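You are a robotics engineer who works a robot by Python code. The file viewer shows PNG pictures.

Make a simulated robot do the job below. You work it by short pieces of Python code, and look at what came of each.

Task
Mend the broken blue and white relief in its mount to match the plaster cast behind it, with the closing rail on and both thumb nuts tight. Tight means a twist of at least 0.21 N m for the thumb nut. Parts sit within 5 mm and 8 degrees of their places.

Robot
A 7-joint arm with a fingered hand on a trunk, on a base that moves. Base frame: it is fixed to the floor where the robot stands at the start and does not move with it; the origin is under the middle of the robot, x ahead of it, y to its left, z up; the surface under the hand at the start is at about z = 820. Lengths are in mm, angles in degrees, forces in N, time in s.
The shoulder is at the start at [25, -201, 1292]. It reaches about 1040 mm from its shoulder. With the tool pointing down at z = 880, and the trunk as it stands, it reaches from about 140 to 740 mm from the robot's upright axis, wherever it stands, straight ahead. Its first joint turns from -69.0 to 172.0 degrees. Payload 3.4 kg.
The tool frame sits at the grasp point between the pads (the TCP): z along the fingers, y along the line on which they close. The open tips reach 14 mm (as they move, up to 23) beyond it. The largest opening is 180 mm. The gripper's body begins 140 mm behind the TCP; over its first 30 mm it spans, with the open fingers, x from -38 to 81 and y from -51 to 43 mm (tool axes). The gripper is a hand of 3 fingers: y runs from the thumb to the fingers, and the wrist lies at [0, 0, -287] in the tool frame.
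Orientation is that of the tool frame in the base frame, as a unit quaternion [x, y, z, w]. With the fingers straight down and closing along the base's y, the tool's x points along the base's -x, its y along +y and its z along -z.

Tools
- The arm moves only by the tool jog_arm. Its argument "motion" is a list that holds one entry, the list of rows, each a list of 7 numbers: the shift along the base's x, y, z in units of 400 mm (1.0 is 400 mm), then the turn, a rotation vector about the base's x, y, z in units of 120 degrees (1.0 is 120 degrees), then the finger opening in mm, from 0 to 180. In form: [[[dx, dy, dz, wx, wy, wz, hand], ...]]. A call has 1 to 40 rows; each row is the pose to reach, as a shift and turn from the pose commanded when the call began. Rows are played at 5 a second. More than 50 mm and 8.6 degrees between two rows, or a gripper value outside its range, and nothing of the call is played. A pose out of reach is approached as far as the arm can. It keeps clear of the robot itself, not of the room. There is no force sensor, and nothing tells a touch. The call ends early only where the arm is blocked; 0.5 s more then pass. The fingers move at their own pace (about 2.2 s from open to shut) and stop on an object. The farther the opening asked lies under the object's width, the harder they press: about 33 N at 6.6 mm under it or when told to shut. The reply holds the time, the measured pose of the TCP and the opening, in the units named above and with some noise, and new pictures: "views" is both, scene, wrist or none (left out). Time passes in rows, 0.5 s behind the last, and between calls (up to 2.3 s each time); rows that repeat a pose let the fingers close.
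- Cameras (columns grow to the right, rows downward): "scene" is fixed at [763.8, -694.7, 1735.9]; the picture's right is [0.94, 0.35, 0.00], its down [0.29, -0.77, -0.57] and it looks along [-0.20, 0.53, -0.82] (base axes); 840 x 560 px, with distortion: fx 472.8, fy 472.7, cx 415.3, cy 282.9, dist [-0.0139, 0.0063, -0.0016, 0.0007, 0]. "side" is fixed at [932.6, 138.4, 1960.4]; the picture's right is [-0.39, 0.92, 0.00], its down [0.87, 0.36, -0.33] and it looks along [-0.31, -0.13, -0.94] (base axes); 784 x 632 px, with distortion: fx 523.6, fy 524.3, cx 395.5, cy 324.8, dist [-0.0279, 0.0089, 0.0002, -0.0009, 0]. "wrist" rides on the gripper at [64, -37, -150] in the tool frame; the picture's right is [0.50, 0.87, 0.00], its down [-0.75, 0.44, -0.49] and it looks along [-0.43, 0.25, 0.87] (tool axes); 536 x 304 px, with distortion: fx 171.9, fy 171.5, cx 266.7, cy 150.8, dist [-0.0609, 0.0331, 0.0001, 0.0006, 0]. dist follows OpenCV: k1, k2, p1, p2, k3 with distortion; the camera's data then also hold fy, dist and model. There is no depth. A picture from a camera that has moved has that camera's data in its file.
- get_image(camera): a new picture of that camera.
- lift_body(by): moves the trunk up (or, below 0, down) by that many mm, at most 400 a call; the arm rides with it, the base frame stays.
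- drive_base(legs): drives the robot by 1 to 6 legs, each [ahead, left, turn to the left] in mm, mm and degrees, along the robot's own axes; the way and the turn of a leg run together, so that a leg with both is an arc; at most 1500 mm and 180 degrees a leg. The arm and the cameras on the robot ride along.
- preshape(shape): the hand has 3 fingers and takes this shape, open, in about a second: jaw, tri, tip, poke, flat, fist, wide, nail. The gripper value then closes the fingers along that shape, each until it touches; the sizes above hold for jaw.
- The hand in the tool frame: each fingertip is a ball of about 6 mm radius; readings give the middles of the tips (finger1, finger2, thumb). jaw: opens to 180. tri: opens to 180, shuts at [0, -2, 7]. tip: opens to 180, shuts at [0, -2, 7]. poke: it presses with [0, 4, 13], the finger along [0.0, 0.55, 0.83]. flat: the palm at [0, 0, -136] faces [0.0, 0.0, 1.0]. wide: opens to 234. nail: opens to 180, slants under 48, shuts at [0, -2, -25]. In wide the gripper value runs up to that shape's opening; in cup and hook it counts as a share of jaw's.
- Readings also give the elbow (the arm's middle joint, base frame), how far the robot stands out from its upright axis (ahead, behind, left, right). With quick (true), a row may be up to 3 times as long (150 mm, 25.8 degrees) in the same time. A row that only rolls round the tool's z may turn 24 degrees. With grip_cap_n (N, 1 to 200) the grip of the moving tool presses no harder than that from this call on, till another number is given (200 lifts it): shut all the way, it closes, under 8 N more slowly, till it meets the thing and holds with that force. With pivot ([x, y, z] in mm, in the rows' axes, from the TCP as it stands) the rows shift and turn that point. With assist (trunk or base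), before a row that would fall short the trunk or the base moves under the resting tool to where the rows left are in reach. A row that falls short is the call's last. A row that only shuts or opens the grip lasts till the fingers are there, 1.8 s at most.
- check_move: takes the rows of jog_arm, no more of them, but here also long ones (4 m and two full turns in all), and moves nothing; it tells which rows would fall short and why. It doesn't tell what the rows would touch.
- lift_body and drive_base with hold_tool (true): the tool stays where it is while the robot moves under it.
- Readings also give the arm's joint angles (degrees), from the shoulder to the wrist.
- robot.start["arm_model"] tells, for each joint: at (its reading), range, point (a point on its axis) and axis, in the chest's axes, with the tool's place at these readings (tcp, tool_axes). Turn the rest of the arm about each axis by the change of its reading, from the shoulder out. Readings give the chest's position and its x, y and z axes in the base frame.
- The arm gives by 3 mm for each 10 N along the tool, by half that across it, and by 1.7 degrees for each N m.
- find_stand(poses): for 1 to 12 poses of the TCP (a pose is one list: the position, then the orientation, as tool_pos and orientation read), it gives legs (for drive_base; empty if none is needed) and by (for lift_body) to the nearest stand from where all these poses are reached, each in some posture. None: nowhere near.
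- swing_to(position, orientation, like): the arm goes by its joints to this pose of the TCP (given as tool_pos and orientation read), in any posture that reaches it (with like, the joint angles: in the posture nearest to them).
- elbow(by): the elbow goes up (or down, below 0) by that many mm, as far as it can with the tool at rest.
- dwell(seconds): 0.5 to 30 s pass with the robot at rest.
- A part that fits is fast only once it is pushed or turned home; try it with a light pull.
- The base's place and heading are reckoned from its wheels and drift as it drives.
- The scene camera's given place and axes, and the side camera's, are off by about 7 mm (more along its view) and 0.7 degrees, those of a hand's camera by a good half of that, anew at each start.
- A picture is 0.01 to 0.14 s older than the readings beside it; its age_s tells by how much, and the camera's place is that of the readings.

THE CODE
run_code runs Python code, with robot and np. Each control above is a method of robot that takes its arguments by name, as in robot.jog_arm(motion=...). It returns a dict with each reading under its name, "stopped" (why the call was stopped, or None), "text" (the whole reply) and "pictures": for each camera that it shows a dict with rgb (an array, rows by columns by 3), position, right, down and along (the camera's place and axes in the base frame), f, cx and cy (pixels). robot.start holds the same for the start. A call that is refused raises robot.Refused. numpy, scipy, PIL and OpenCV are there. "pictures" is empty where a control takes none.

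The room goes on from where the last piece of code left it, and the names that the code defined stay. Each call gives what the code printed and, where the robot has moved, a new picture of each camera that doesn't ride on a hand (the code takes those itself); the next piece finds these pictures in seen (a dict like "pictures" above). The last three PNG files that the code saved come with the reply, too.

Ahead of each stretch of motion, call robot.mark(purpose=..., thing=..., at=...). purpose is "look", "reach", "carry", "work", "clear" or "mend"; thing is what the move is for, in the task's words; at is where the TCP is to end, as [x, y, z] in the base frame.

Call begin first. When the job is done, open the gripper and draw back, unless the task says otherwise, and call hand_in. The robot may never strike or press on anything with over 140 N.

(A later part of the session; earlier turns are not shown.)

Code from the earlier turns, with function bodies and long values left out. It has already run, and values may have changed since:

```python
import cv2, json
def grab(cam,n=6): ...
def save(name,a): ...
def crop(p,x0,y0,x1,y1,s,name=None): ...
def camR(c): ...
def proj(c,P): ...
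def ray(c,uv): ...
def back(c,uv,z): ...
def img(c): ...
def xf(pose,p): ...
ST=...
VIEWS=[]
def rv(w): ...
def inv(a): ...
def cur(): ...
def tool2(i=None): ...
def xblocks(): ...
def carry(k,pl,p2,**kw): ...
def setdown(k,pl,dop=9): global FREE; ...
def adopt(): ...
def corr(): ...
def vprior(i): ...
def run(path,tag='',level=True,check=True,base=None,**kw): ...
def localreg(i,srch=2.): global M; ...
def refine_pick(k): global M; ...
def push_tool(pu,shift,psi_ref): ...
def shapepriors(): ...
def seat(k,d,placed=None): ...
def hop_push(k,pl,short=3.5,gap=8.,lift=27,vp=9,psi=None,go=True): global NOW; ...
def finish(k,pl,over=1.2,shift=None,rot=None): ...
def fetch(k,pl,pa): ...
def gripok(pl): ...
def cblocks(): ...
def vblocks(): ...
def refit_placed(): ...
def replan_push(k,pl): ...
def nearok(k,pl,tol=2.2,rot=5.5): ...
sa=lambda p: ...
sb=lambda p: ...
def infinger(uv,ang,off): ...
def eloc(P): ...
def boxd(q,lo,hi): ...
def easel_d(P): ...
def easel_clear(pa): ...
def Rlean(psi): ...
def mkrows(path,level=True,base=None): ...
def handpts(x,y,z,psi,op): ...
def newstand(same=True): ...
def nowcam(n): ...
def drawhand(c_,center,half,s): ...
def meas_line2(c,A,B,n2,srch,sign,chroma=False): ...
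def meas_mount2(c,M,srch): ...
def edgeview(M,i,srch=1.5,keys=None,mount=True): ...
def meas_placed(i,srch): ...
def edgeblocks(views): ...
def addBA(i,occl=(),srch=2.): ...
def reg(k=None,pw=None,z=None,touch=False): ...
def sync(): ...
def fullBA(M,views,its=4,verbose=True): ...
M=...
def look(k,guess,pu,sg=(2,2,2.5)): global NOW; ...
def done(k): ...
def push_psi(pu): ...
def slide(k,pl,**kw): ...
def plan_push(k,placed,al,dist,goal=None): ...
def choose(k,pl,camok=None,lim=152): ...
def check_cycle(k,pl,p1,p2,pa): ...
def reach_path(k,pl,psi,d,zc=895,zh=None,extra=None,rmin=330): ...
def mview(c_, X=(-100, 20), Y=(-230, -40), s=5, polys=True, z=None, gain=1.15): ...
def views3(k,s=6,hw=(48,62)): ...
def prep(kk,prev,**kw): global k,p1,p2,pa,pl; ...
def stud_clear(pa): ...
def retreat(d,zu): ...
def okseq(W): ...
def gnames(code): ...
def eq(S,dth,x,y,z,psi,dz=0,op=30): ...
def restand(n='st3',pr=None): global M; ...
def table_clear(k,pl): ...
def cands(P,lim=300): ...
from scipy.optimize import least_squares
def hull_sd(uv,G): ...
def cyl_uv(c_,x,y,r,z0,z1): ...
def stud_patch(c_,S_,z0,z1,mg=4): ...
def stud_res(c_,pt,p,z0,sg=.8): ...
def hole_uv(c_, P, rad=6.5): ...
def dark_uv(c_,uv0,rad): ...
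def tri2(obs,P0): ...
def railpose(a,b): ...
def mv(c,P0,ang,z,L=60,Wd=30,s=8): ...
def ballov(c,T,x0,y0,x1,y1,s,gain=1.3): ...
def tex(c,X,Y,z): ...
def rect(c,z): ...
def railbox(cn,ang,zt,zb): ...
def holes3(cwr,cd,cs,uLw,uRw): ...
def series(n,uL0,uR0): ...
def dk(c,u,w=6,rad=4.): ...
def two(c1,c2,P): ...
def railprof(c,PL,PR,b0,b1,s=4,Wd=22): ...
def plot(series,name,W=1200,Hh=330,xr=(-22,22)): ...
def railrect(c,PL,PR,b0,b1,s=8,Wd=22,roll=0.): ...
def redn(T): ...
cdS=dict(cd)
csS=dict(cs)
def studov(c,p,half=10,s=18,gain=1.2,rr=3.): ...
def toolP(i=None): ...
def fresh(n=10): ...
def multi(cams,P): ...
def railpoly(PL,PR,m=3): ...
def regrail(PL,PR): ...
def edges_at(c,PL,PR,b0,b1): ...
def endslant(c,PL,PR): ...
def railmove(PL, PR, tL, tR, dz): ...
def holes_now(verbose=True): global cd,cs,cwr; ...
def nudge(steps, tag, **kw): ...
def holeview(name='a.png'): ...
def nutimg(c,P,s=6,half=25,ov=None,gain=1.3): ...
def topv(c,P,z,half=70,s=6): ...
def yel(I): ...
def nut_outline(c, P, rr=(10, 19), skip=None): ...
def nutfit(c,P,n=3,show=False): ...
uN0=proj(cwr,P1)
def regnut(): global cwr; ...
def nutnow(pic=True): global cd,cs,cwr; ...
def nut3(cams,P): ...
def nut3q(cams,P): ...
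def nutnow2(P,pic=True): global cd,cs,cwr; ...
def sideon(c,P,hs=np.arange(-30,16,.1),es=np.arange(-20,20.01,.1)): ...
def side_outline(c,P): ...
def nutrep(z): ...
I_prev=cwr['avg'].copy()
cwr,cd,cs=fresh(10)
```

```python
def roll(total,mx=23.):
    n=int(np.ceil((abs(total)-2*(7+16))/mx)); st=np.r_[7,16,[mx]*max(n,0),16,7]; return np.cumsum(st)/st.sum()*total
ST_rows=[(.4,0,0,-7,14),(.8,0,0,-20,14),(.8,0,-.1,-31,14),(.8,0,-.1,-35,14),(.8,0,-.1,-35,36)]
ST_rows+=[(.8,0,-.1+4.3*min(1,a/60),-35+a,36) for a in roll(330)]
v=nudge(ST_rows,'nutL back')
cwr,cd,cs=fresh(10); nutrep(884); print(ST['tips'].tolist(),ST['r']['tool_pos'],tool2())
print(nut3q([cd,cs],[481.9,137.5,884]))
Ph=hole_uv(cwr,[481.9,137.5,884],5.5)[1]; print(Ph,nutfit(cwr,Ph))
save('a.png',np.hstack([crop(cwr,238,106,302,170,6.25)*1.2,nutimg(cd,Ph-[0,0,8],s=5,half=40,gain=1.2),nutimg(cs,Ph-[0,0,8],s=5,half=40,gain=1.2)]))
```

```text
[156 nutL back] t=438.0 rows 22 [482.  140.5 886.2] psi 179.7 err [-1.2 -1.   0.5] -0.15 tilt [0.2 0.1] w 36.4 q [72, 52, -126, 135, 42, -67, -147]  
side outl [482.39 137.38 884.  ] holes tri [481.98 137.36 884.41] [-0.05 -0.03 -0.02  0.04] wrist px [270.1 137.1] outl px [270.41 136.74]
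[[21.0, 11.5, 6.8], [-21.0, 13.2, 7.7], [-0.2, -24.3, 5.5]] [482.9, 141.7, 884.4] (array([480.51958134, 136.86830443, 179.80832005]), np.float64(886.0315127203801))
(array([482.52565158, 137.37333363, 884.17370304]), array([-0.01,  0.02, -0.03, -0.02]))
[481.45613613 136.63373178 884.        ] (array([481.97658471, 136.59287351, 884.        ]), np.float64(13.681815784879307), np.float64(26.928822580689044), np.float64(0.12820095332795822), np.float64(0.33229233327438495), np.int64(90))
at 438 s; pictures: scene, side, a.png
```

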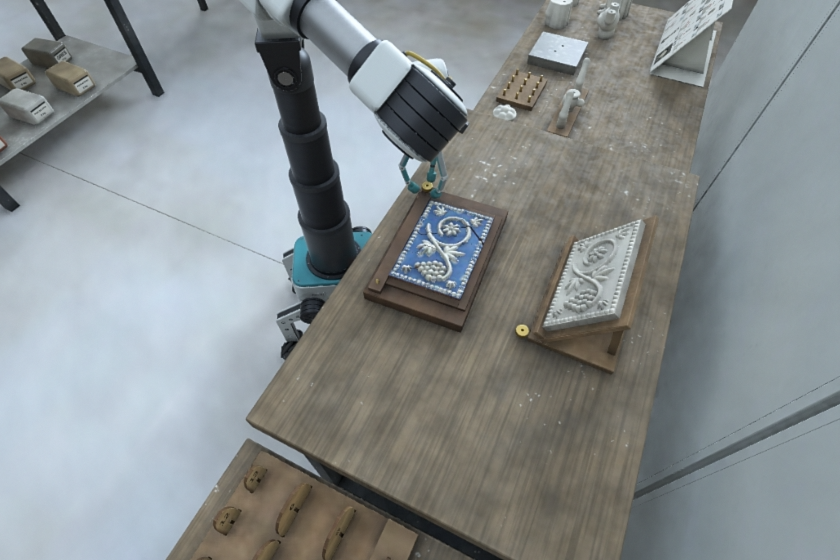

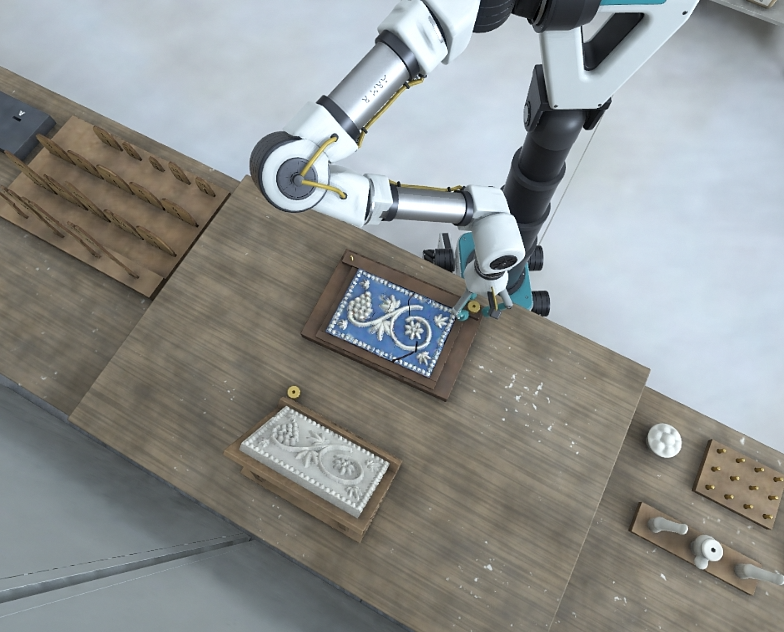

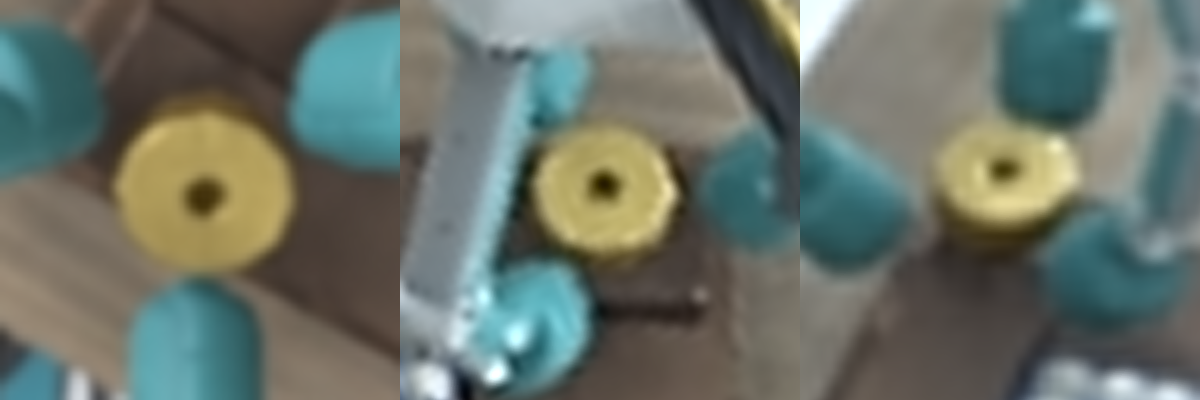

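```python
R_=[(.5,-.1,0,6,36),(1,-.3,0,12,32),(1,-.3,0,12,14)]
R_+=[(1,-.3,-1.5*min(1,a/25)-1.2*a/330,12-a,14) for a in roll(330)]
v=nudge(R_,'nutL stroke1',grip_cap_n=12)
cwr,cd,cs=fresh(10); nutrep(883); print(ST['tips'].tolist(),ST['r']['tool_pos'],tool2())
Ph=hole_uv(cwr,[481.9,137.5,883],5.5)[1]; print(Ph,nutfit(cwr,Ph))
def nutpic(Ph): save('a.png',np.hstack([crop(cwr,238,106,302,170,6.25)*1.2,nutimg(cd,Ph-[0,0,8],s=5,half=40,gain=1.2),nutimg(cs,Ph-[0,0,8],s=5,half=40,gain=1.2)]))
nutpic(Ph)
```

```text
[157 nutL stroke1] t=443.1 rows 20 [482.5 141.2 882.3] psi -138.4 err [-0.9  0.7 -1.1] -0.09 tilt [-0.2  0.4] w 23.2 q [20, 51, -67, 134, 36, -91, 146]  
side outl [482.7  140.75 883.  ] holes tri [481.96 137.73 882.66] [ 0.06  0.04  0.03 -0.05] wrist px [269.94 137.83] outl px [270.14 137.55]
[[14.9, 8.4, 7.2], [-14.8, 8.1, 6.6], [-0.1, -16.2, 6.9]] [483.1, 141.2, 883.5] (array([ 480.89797506,  137.04816053, -138.27891947]), np.float64(882.5927406536172))
[481.67019836 137.90350644 883.        ] (array([481.94876622, 138.15310583, 883.        ]), np.float64(13.893382336408513), np.float64(0.5494147138657196), np.float64(0.09566958995096222), np.float64(0.2185999083398783), np.int64(51))
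at 443 s; pictures: scene, side, a.png
```

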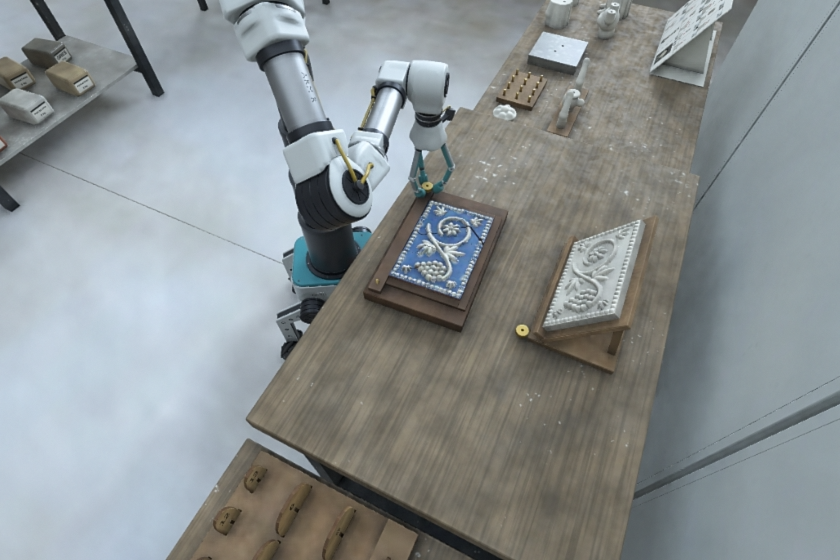

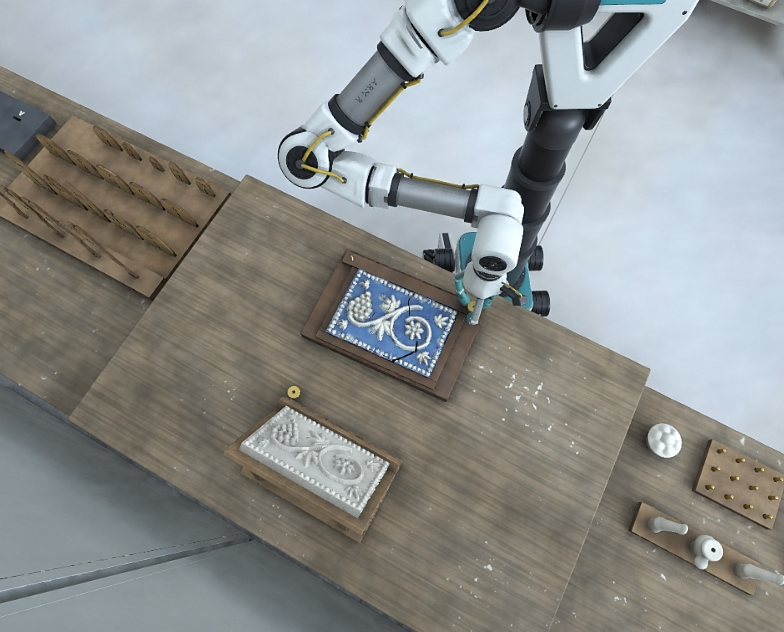

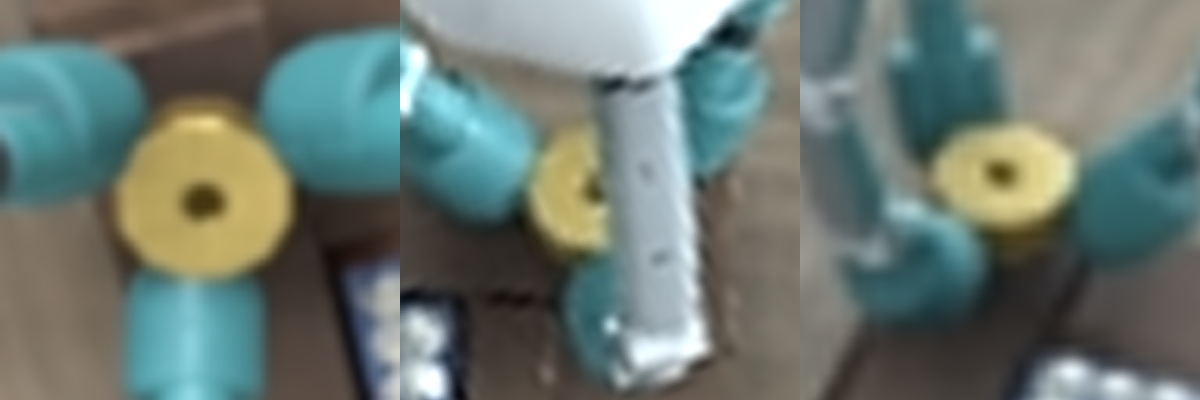

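```python
def zscene(z0,xy):
    Q=side_outline(cs,np.r_[xy,z0]); d=Q-cs['position']; h=np.r_[d[:2],0]/np.linalg.norm(d[:2]); t=((np.r_[xy,0]-cs['position'])@h)/(d@h); return (cs['position']+t*d)[2]
def zside(z0,xy):
    Q=side_outline(cd,np.r_[xy,z0]); d=Q-cd['position']; h=np.r_[d[:2],0]/np.linalg.norm(d[:2]); t=((np.r_[xy,0]-cd['position'])@h)/(d@h); return (cd['position']+t*d)[2]
NXY=np.array([482.5,137.4]); print('now',zscene(883,NXY))
v=nudge([(0,0,0,0,36)]+[(0,0,1.5*min(1,a/60),a,36) for a in roll(330)],'nutL back')
cwr,cd,cs=fresh(10); print(nut3q([cd,cs],[*NXY,883]),zscene(883,NXY),zside(883,NXY),tool2(),ST['r']['tool_pos'])
Ph=hole_uv(cwr,[*NXY,883],5.5)[1]; print(Ph,nutfit(cwr,Ph)); nutpic(Ph)
```

```text
now 883.2258728899417
[158 nutL back] t=448.1 rows 18 [483.1 139.4 884.6] psi 191.5 err [ 0.3 -1.6  0.5] -0.06 tilt [ 0.1 -0. ] w 36.5 q [73, 51, -128, 135, 42, -66, -158]  
(array([482.59891172, 137.51783104, 883.11323716]), array([-0.  ,  0.01, -0.01, -0.01])) 883.2271206937191 882.9254336971042 (array([ 481.11428363,  135.95575719, -168.3342386 ]), np.float64(884.444882449847)) [484.0, 140.2, 883.1]
[481.15555556 136.3563522  883.        ] (array([481.46815415, 136.45954845, 883.        ]), np.float64(13.765781803728604), np.float64(28.930582229061773), np.float64(0.10061812310514008), np.float64(0.31115380712505686), np.int64(88))
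at 448 s; pictures: scene, side, a.png
```

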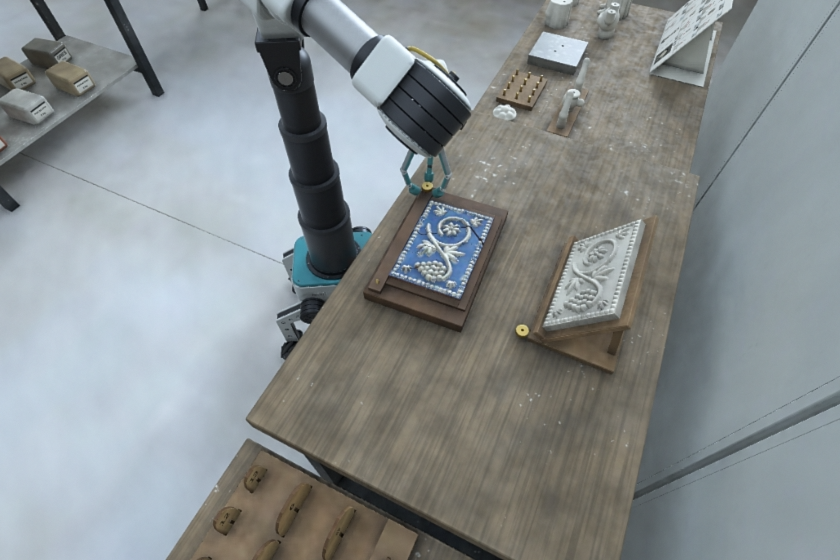

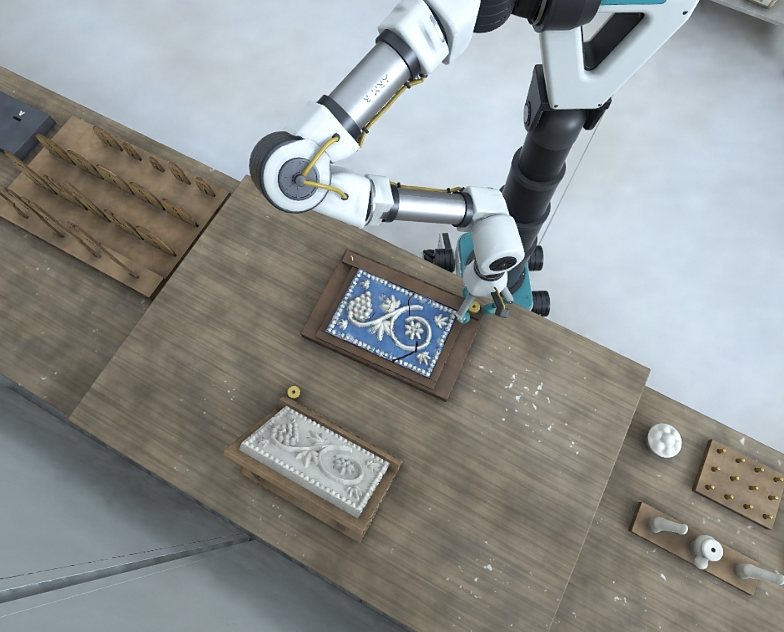

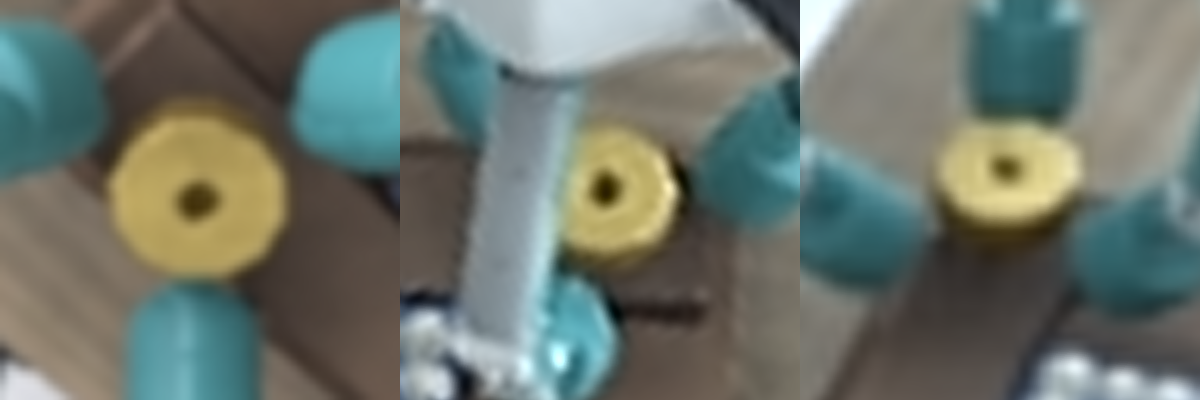

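```python
def stroke(total=330,dz=-1.0,sh=(0,0),tag='stroke',**kw):
    return nudge([(*sh,0,0,ST['open']-3)]*(1 if any(sh) else 0)+[(*sh,0,0,14)]+[(*sh,dz*a/total,-a,14) for a in roll(total)],tag,**kw)
def windback(total=330,dz=0.,op=34,tag='back'):
    return nudge([(0,0,0,0,op)]+[(0,0,dz*min(1,a/60),a,op) for a in roll(total)],tag)
ZH=[883.15]
for k in range(3):
    stroke(330,-1.0,(.5,.6) if k==0 else (0,0),'nutL stroke')
    cwr,cd,cs=fresh(8); z=zscene(ZH[-1]-1,NXY); ZH.append(z); Ph=hole_uv(cwr,[*NXY,z],5.5)[1]; nf=nutfit(cwr,Ph)
    print('   z %.2f'%z,'ph %.0f'%nf[2],'px',proj(cwr,Ph).round(2),ST['tips'].tolist())
    if ZH[-2]-z<.5: print('little advance'); break
    windback(330,.45,34,'nutL back')
cwr,cd,cs=fresh(8); z=zscene(ZH[-1],NXY); Ph=hole_uv(cwr,[*NXY,z],5.5)[1]; print(ZH,z,Ph,nutfit(cwr,Ph),tool2()); nutpic(Ph)
```

```text
[159 nutL stroke] t=453.0 rows 19 [484.2 141.6 882.5] psi -138.2 err [ 0.7  1.1 -0.9] 0.28 tilt [-0.1  0.1] w 23.3 q [20, 50, -67, 134, 36, -92, 146]  
   z 882.47 ph 2 px [267.93 138.25] [[13.8, 8.4, 6.4], [-14.5, 7.7, 6.8], [0.1, -16.8, 7.7]]
[160 nutL back] t=458.0 rows 18 [483.5 141.6 884.6] psi 191.6 err [-0.5  0.3  1.3] -0.2 tilt [0.  0.2] w 35.0 q [74, 51, -129, 135, 42, -65, -158]  
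[161 nutL stroke] t=462.7 rows 18 [484.4 142.1 882.9] psi -138.6 err [ 0.8  0.6 -0.3] -0.23 tilt [0.1 0.4] w 22.6 q [20, 51, -68, 134, 36, -91, 147]  
   z 881.16 ph 4 px [268.85 139.24] [[14.4, 7.4, 7.4], [-16.4, 8.1, 7.0], [0.1, -15.2, 7.1]]
[162 nutL back] t=467.7 rows 18 [483.4 141.2 883.1] psi 191.5 err [-0.8 -0.7 -0.3] 0.13 tilt [0.1 0.1] w 34.1 q [73, 51, -128, 135, 42, -65, -158]  
[163 nutL stroke] t=472.5 rows 18 [482.3 141.4 882.1] psi -138.5 err [-1.4  0.  -0.2] -0.04 tilt [0.2 0.5] w 22.5 q [19, 51, -67, 134, 36, -91, 146]  
   z 880.47 ph 3 px [269.66 137.99] [[14.4, 9.4, 7.2], [-15.9, 8.2, 6.7], [-0.5, -16.3, 6.9]]
[164 nutL back] t=477.4 rows 18 [483.8 141.3 883.2] psi 191.6 err [ 1.1 -0.2  0.6] 0.11 tilt [0.2 0.2] w 34.2 q [73, 51, -128, 135, 42, -66, -158]  
[883.15, np.float64(882.471382103055), np.float64(881.1622341743854), np.float64(880.4717482152183)] 880.5847274829835 [481.37752286 137.01791781 880.58472748] (array([481.6853554 , 136.98734588, 880.58472748]), np.float64(13.67795877006246), np.float64(6.231130834739999), np.float64(0.09807971707582396), np.float64(0.2828310146935574), np.int64(83)) (array([ 481.58535571,  137.34382037, -168.28196185]), np.float64(882.9676180580806))
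at 477 s; pictures: scene, side, a.png
```

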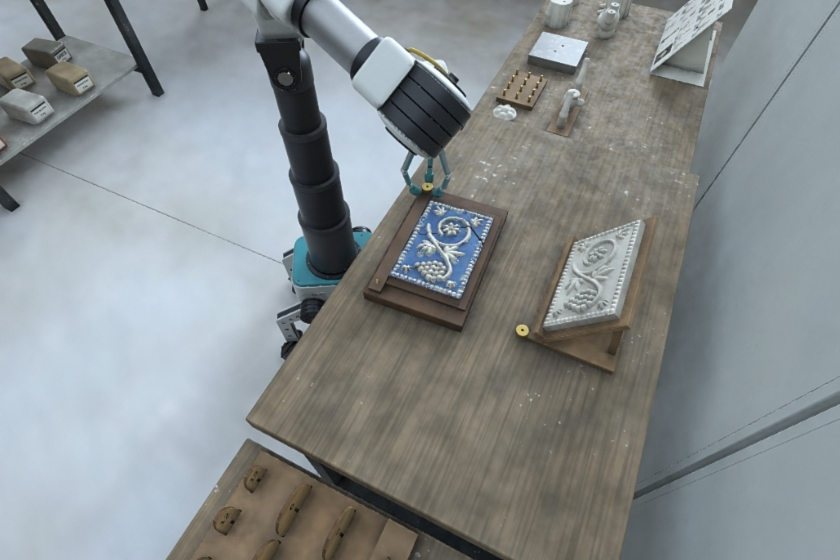

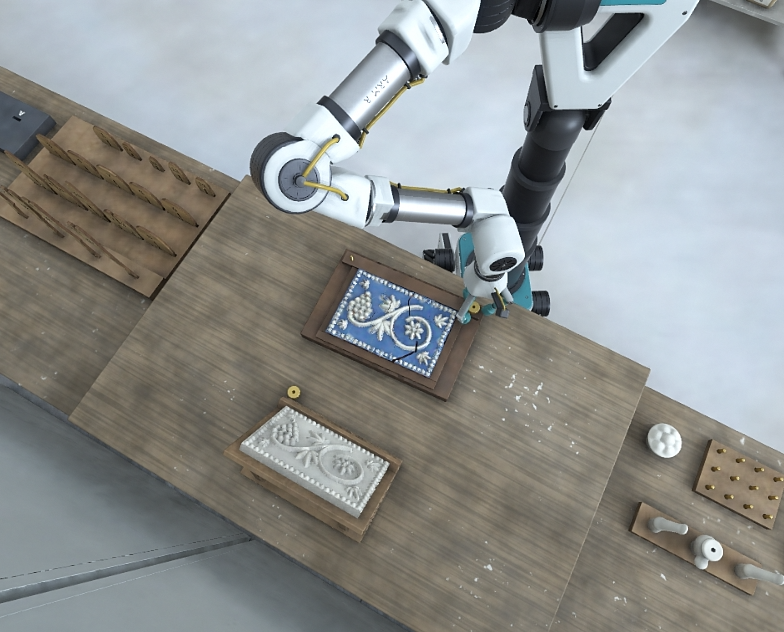

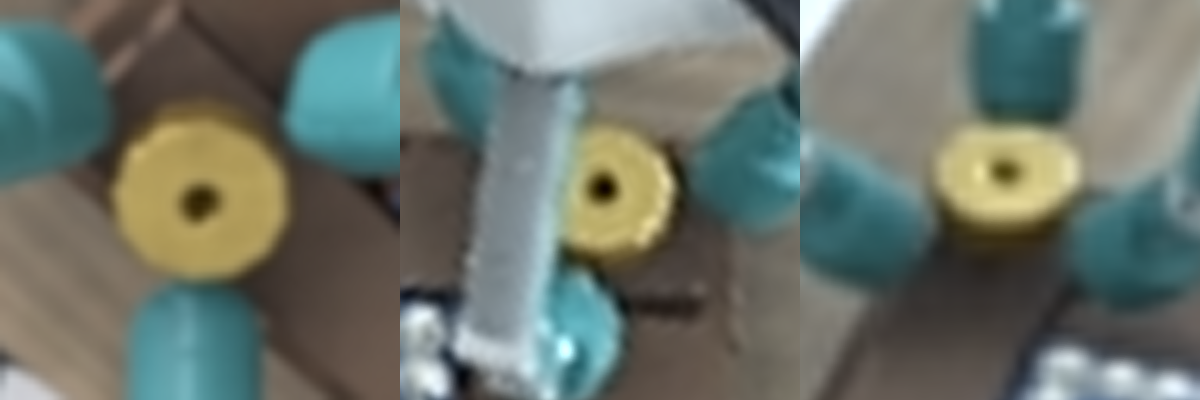

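```python
def latdef():
    tp=ST['tips']; Tt=np.array([[-.5,.866],[-.5,-.866],[1,0]]); return (tp[:,:2]*Tt).sum(1).round(1)   # tangential, same sense for all three
GR=[]
for k in range(3):
    stroke(330,-.95,(0,0),'nutL stroke')
    cwr,cd,cs=fresh(8); z=zscene(ZH[-1]-1,NXY); ZH.append(z); Ph=hole_uv(cwr,[*NXY,z],5.5)[1]; nf=nutfit(cwr,Ph); GR.append(cwr['avg'].copy())
    print('   z %.2f'%z,'ph %.0f'%nf[2],'px',proj(cwr,Ph).round(2),ST['tips'].tolist(),latdef())
    if ZH[-2]-z<.45 or latdef()[:2].mean()>1.8 or latdef()[:2].mean()<-1.8: print('may be seated'); break
    windback(330,.1,33,'nutL back')
cwr,cd,cs=fresh(8); z=zscene(ZH[-1],NXY); Ph=hole_uv(cwr,[*NXY,z],5.5)[1]; print(np.round(ZH,2),z,Ph,nutfit(cwr,Ph),tool2()); nutpic(Ph)
save('b.png',np.hstack([crop({'avg':g_},228,100,312,175,5) for g_ in GR])*1.2)
```

```text
[165 nutL stroke] t=482.3 rows 18 [484.1 145.1 880.8] psi -138.5 err [ 0.7  3.8 -1.2] -0.09 tilt [-0.1  0.6] w 14.8 q [19, 50, -67, 133, 36, -91, 146]  
   z 880.73 ph 2 px [269.94 141.59] [[8.4, -10.7, 2.4], [3.6, 18.3, 3.2], [0.0, -13.0, 6.1]] [-13.5 -17.6   0. ]
may be seated
[883.15 882.47 881.16 880.47 880.73] 880.9182200029761 [481.7941481  137.95791511 880.91822   ] (array([482.1136056, 137.9992188, 880.91822  ]), np.float64(13.596780305125671), np.float64(1.7452389861745399), np.float64(0.13591506934659364), np.float64(0.06766757044346386), np.int64(37)) (array([ 482.26396021,  141.12746265, -138.37317749]), np.float64(880.8118732359798))
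at 482 s; pictures: scene, side, a.png, b.png
```

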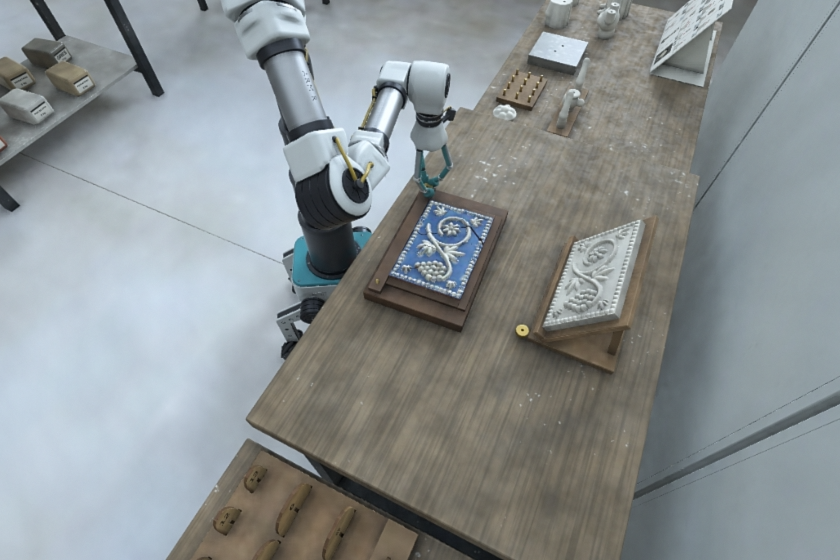

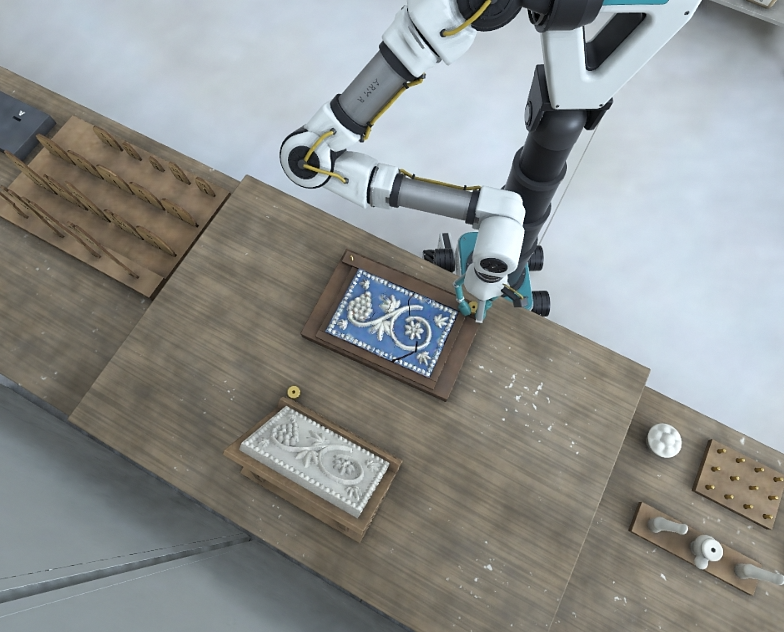

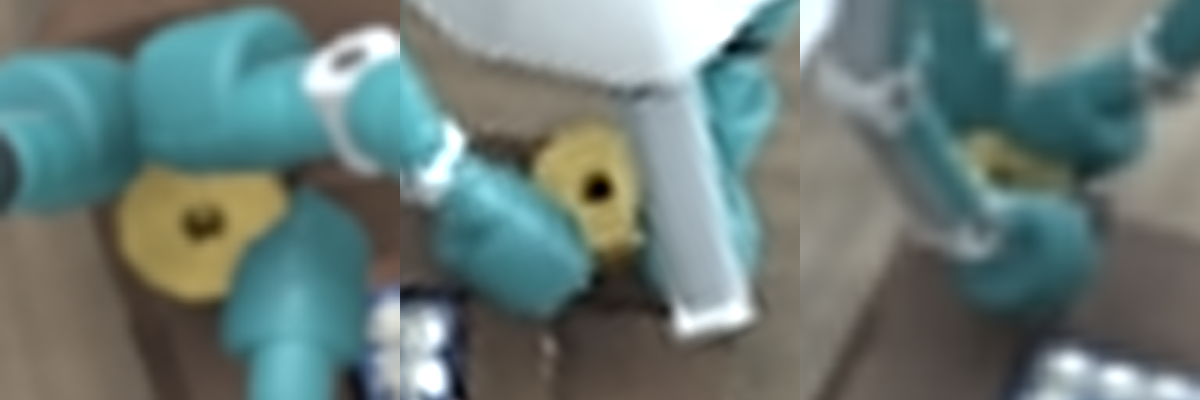

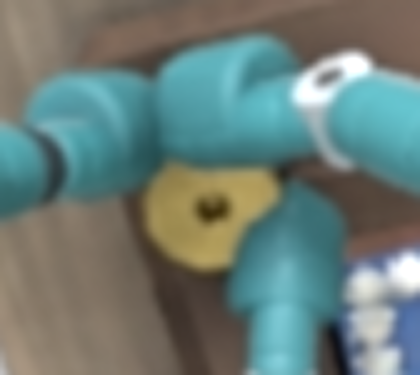

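```python
LOADED=(dict(cwr),dict(cd),dict(cs),ST['r'],cur()); print(ST['r']['text'])
v=nudge([(0,0,0,0,36),(0,0,0,0,36),(0,0,0,0,36)],'nutL open')
cwr,cd,cs=fresh(10); print(ST['r']['text'])
z=zscene(880,NXY); print(z,zside(880,NXY)); Ph=hole_uv(cwr,[*NXY,z],5.5)[1]; print(Ph,nutfit(cwr,Ph),tool2()); nutpic(Ph)
save('b.png',np.vstack([crop(LOADED[0],0,0,536,304,2),crop(cwr,0,0,536,304,2)]))
```

```text
time_s: 482.3
tool_pos: [484.0, 144.2, 881.0]
orientation: [0.935, 0.355, 0.001, -0.004]
width: 14.8
shape: jaw
fingertips: [[8.4, -10.7, 2.4], [3.6, 18.3, 3.2], [0.0, -13.0, 6.1]]
joint angles: [19.1, 50.4, -66.7, 133.3, 35.9, -90.7, 146.1]
elbow: [443.5, -221.1, 1188.5]
joints allow a turn about the tool's z of: [90.0, -350.0]
trunk travel left (down, up): [-542.0, 0.0]
robot x, y, heading: [134.6, 166.0, 24.7]
stands out: [382.0, 284.0, 262.0, 559.0]
chest position: [137.3, 161.1, 1437.3]
chest axes: [[0.9074, 0.4203, -0.0013], [-0.4203, 0.9074, 0.0022], [0.0021, -0.0015, 1.0]]
[166 nutL open] t=483.6 rows 3 [483.7 142.7 881.7] psi -138.2 err [-0.4 -2.4  0.9] 0.31 tilt [-0.   0.3] w 36.6 q [19, 50, -67, 133, 36, -91, 146]  
time_s: 483.6
tool_pos: [485.0, 141.2, 881.3]
orientation: [0.934, 0.356, 0.0, -0.003]
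width: 36.6
shape: jaw
fingertips: [[21.9, 13.1, 7.4], [-21.1, 11.7, 6.9], [0.4, -25.1, 7.0]]
joint angles: [19.2, 50.3, -66.9, 133.4, 35.9, -91.4, 146.1]
elbow: [442.3, -220.0, 1185.0]
joints allow a turn about the tool's z of: [90.0, -350.0]
trunk travel left (down, up): [-542.0, 0.0]
robot x, y, heading: [134.5, 166.0, 24.7]
stands out: [381.0, 283.0, 262.0, 561.0]
chest position: [138.1, 157.3, 1435.3]
chest axes: [[0.9074, 0.4203, -0.0006], [-0.4203, 0.9074, 0.0044], [0.0023, -0.0038, 1.0]]
879.9618396181985 881.8970745174454
[481.68660712 140.33732521 879.96183962] (array([481.88008469, 140.49611438, 879.96183962]), np.float64(13.807599639060935), np.float64(4.976302342988534), np.float64(0.1314949150041479), np.float64(0.2147921671139957), np.int64(96)) (array([ 482.11668033,  140.21345167, -138.06250264]), np.float64(881.1621637277998))
at 484 s; pictures: scene, side, a.png, b.png
```

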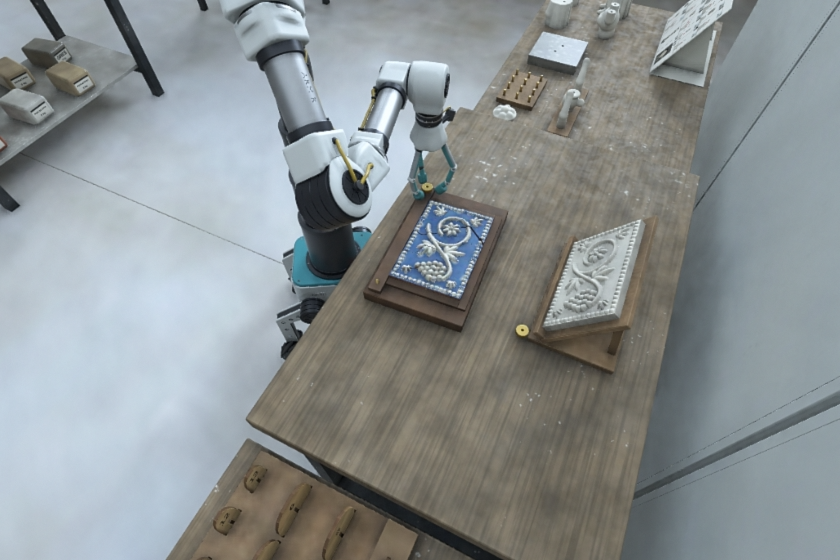

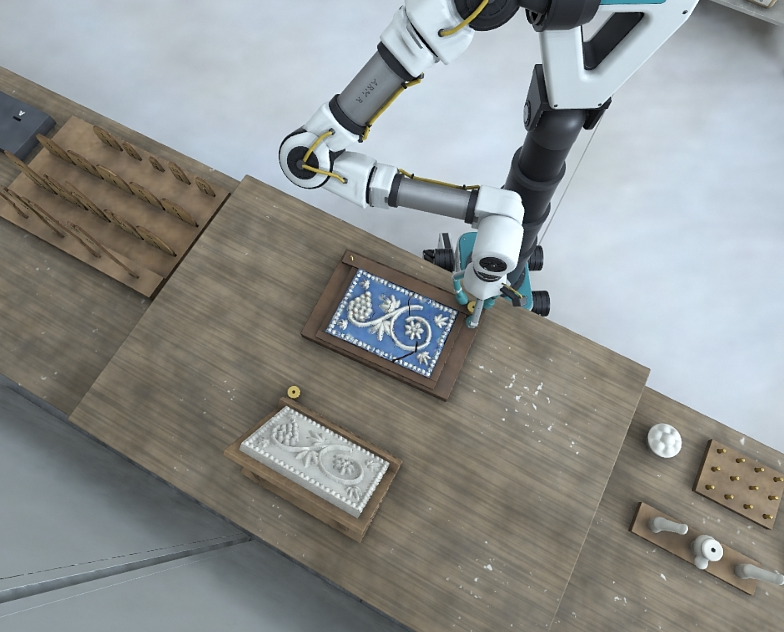

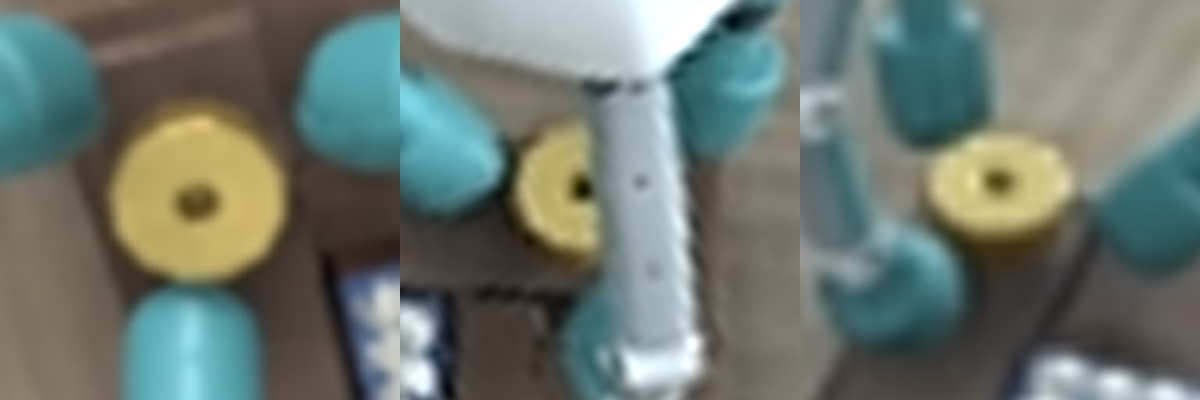

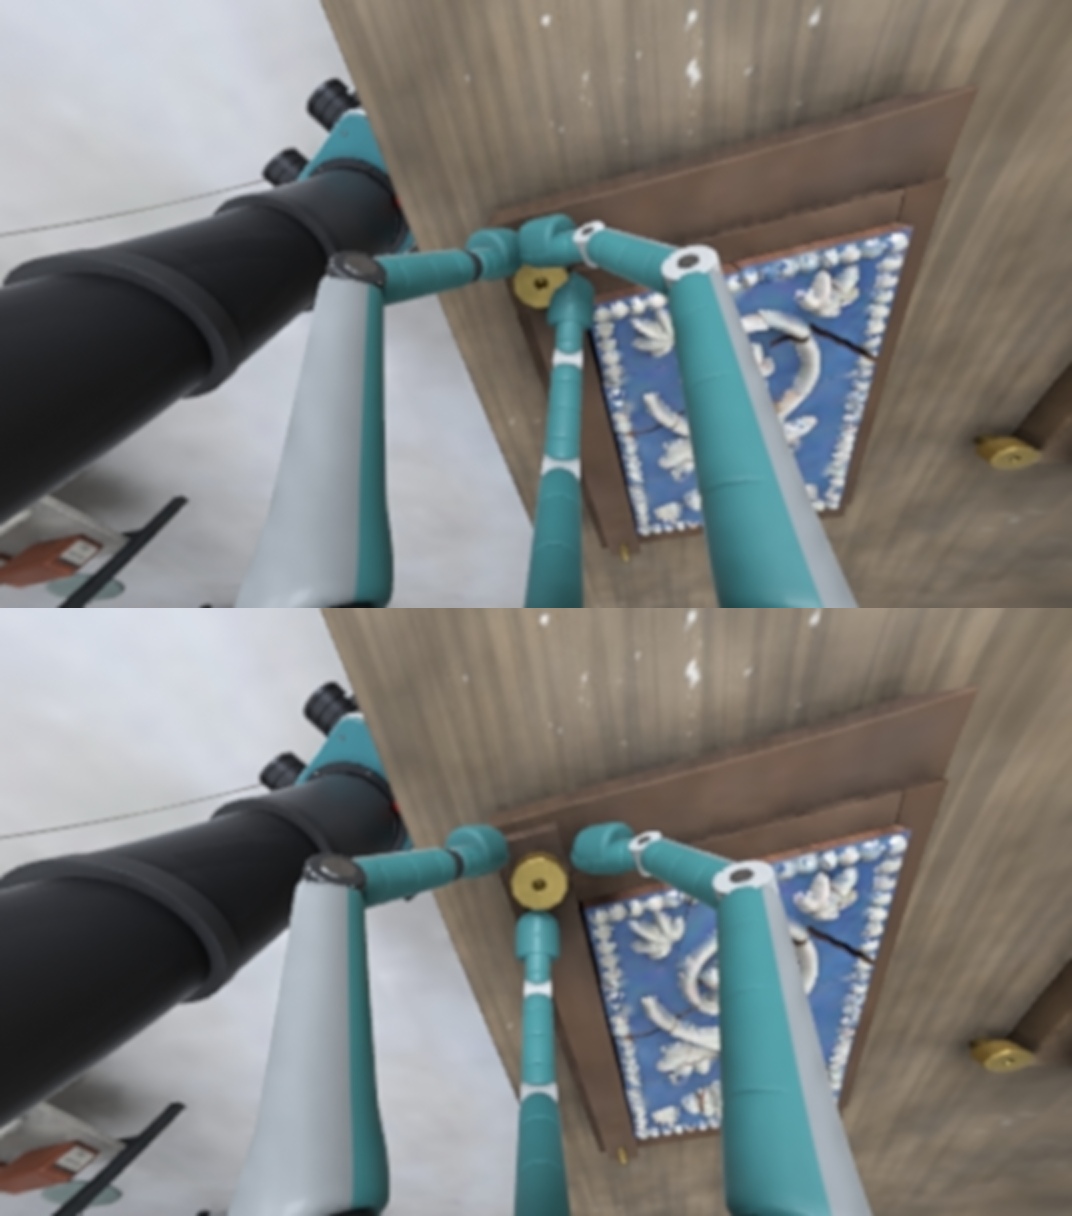

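```python
cd['avg']=grab('side',20)['avg']; cs['avg']=grab('scene',20)['avg']
def shift_at(c0,c1,P,h=9):
    u=np.int32(proj(c0,P).round()); A=np.float32(img(c0).mean(2)); B=np.float32(img(c1).mean(2)); Tm=A[u[1]-h:u[1]+h+1,u[0]-h:u[0]+h+1]
    Wm=np.float32([[1,0,u[0]-h],[0,1,u[1]-h]]); cc,Wm=cv2.findTransformECC(Tm,B,Wm,cv2.MOTION_TRANSLATION,(3,50,1e-5),None,1); u1=Wm[:,2]+h
    return (back(c1,np.float64(u1),P[2])-back(c0,np.float64(u),P[2]))[:2].round(2),round(cc,3)
for XY in [(-25,-25),(-25,-130),(-25,-230),(-145,-130),(-145,-225),(-90,-60)]:
    P=np.r_[xf(M['mount'],np.array([XY],float))[0],864]; print(XY,shift_at(cdS,cd,P),shift_at(csS,cs,P,7))
print('table',shift_at(cdS,cd,np.array([805.5,-157.4,837]),8))
```

```text
(-25, -25) (array([0.01, 0.02]), 0.992) (array([0.07, 0.12]), 0.984)
(-25, -130) (array([ 0.1 , -0.08]), 0.989) (array([ 0.33, -0.16]), 0.982)
(-25, -230) (array([-3.91, -2.  ]), 0.23) (array([ 0.26, -0.18]), 0.986)
(-145, -130) (array([ 0.51, -0.01]), 0.967) (array([0.69, 0.06]), 0.954)
(-145, -225) (array([ 0.16, -0.03]), 0.987) (array([ 0.18, -0.02]), 0.979)
(-90, -60) (array([-0.03, -0.13]), 0.991) (array([ 0.05, -0.02]), 0.99)
table (array([-0.02, -0.  ]), 0.98)
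at 484 s; pictures: none, as the robot has not moved
```

```python
def relpose(cA,cB,maskA,maskB):
    # pose change of the hand between two wrist pictures, from the still scene (table and relief as planes)
    IA=np.uint8(np.clip(cv2.GaussianBlur(img(cA).mean(2),(0,0),.8)*1.3,0,255)); IB=np.uint8(np.clip(cv2.GaussianBlur(img(cB).mean(2),(0,0),.8)*1.3,0,255))
    bad=cv2.dilate(np.uint8((maskA>0)|(maskB>0)),np.ones((15,15),np.uint8)); p0=cv2.goodFeaturesToTrack(IA,400,.002,6,mask=np.uint8(bad==0)*255,blockSize=5)
    p1,st,er=cv2.calcOpticalFlowPyrLK(IA,IB,p0,None,winSize=(13,13),maxLevel=2); p0=p0[st[:,0]==1,0]; p1=p1[st[:,0]==1,0]
    Pm=back(cA,p0,864.); q=xf(inv(M['mount']),Pm[:,:2]); rel=(q[:,0]>-165)&(q[:,0]<-3)&(q[:,1]>-250)&(q[:,1]<-3)
    Pb=back(cA,p0,848.5); qb=xf(inv(M['mount']),Pb[:,:2]); onb=(qb[:,0]>-225)&(qb[:,0]<38)&(qb[:,1]>-320)&(qb[:,1]<68)
    Pt=back(cA,p0,820.); tab=~onb&(Pt[:,0]>455)&(Pt[:,0]<800)&(np.abs(Pt[:,1]-cA['position'][1])<380)&(ray(cA,p0)[:,2]<-.3)
    P=np.where(rel[:,None],Pm,Pt)[rel|tab]; u=p1[rel|tab]; o=cA['position']+camR(cA).T@np.zeros(3); t0=toolP(cA['vi'])[0]
    def res(x): return (proj(cA,(P-t0-x[:3])@rv(x[3:])+t0)-u).ravel()
    f=least_squares(res,np.zeros(6),loss='soft_l1',f_scale=.15); return f.x.round(2),len(P),np.median(np.abs(f.fun)).round(2)
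def snap(n=10):
    global cwr,cd,cs
    cwr,cd,cs=fresh(n); cwr['vi']=cur(); Ph=hole_uv(cwr,np.r_[NXY,ZNOW],5.5)[1]; nf=nutfit(cwr,Ph)
    print('   j7',ST['r']['joint angles'][6],'q',ST['r']['joint angles'][:6],'px',proj(cwr,Ph).round(2),'ph %.1f amp %.2f'%nf[2:4],'tips',ST['tips'].tolist(),'lat',latdef(),'chest',ST['chest'].tolist()); return dict(cwr)
def rp2(a,b): return relpose(a,b,VIEWS[a['vi']]['mask'],VIEWS[b['vi']]['mask'])
ZNOW=880.; OPEN0=snap(); LD=LOADED[0]; LD['vi']=LOADED[4]; print('loaded vs open',rp2(OPEN0,LD))
v=nudge([(0,0,-.4,4,33),(0,0,-.8,8,30),(0,0,-.8,8,10),(0,0,-.8,8,10)],'nutL firm',grip_cap_n=30)
G0=snap()
v=nudge([(0,0,0,-a,10) for a in (3,7,10.5,12,12)],'nutL twist')
G1=snap(); print(rp2(G0,G1))
save('b.png',np.hstack([crop(g_,228,100,312,175,7) for g_ in (G0,G1)])*1.2)
```

```text
j7 146.1 q [19.2, 50.3, -66.9, 133.4, 35.9, -91.4] px [268.98 138.13] ph 5.0 amp 0.14 tips [[21.9, 13.1, 7.4], [-21.1, 11.7, 6.9], [0.4, -25.1, 7.0]] lat [0.4 0.4 0.4] chest [138.1, 157.3, 1435.3]
loaded vs open (array([ 0.22,  0.14, -3.14,  0.37, -0.27,  0.01]), 134, np.float64(0.8))
[167 nutL firm] t=485.1 rows 4 [484.  141.9 881.1] psi -130.5 err [ 0.  -2.3  0.8] -0.28 tilt [0.2 0.5] w 29.0 q [20, 51, -68, 134, 36, -90, 139]  
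   j7 139.0 q [20.2, 50.8, -68.5, 133.6, 35.6, -90.5] px [269.56 138.42] ph 3.5 amp 0.18 tips [[13.9, 8.8, 4.6], [-14.4, 9.0, 5.9], [-0.1, -16.0, 5.4]] lat [ 0.7 -0.6 -0.1] chest [137.9, 157.6, 1435.3]
[168 nutL twist] t=486.7 rows 5 [484.1 142.2 882.1] psi -142.4 err [ 0.1 -1.1  1.4] 0.07 tilt [0.1 0.4] w 29.0 q [19, 50, -67, 134, 36, -91, 150]  
   j7 150.1 q [18.9, 50.4, -66.6, 133.6, 35.7, -91.2] px [269.19 138.83] ph 1.0 amp 0.08 tips [[14.4, 5.4, 4.7], [-14.0, 9.7, 5.6], [-0.3, -14.8, 4.4]] lat [-2.5 -1.4 -0.3] chest [138.3, 159.0, 1433.5]
(array([-1.94, -2.57, -5.86, -0.33, -3.77, -9.87]), 118, np.float64(1.77))
at 487 s; pictures: scene, side, b.png
```

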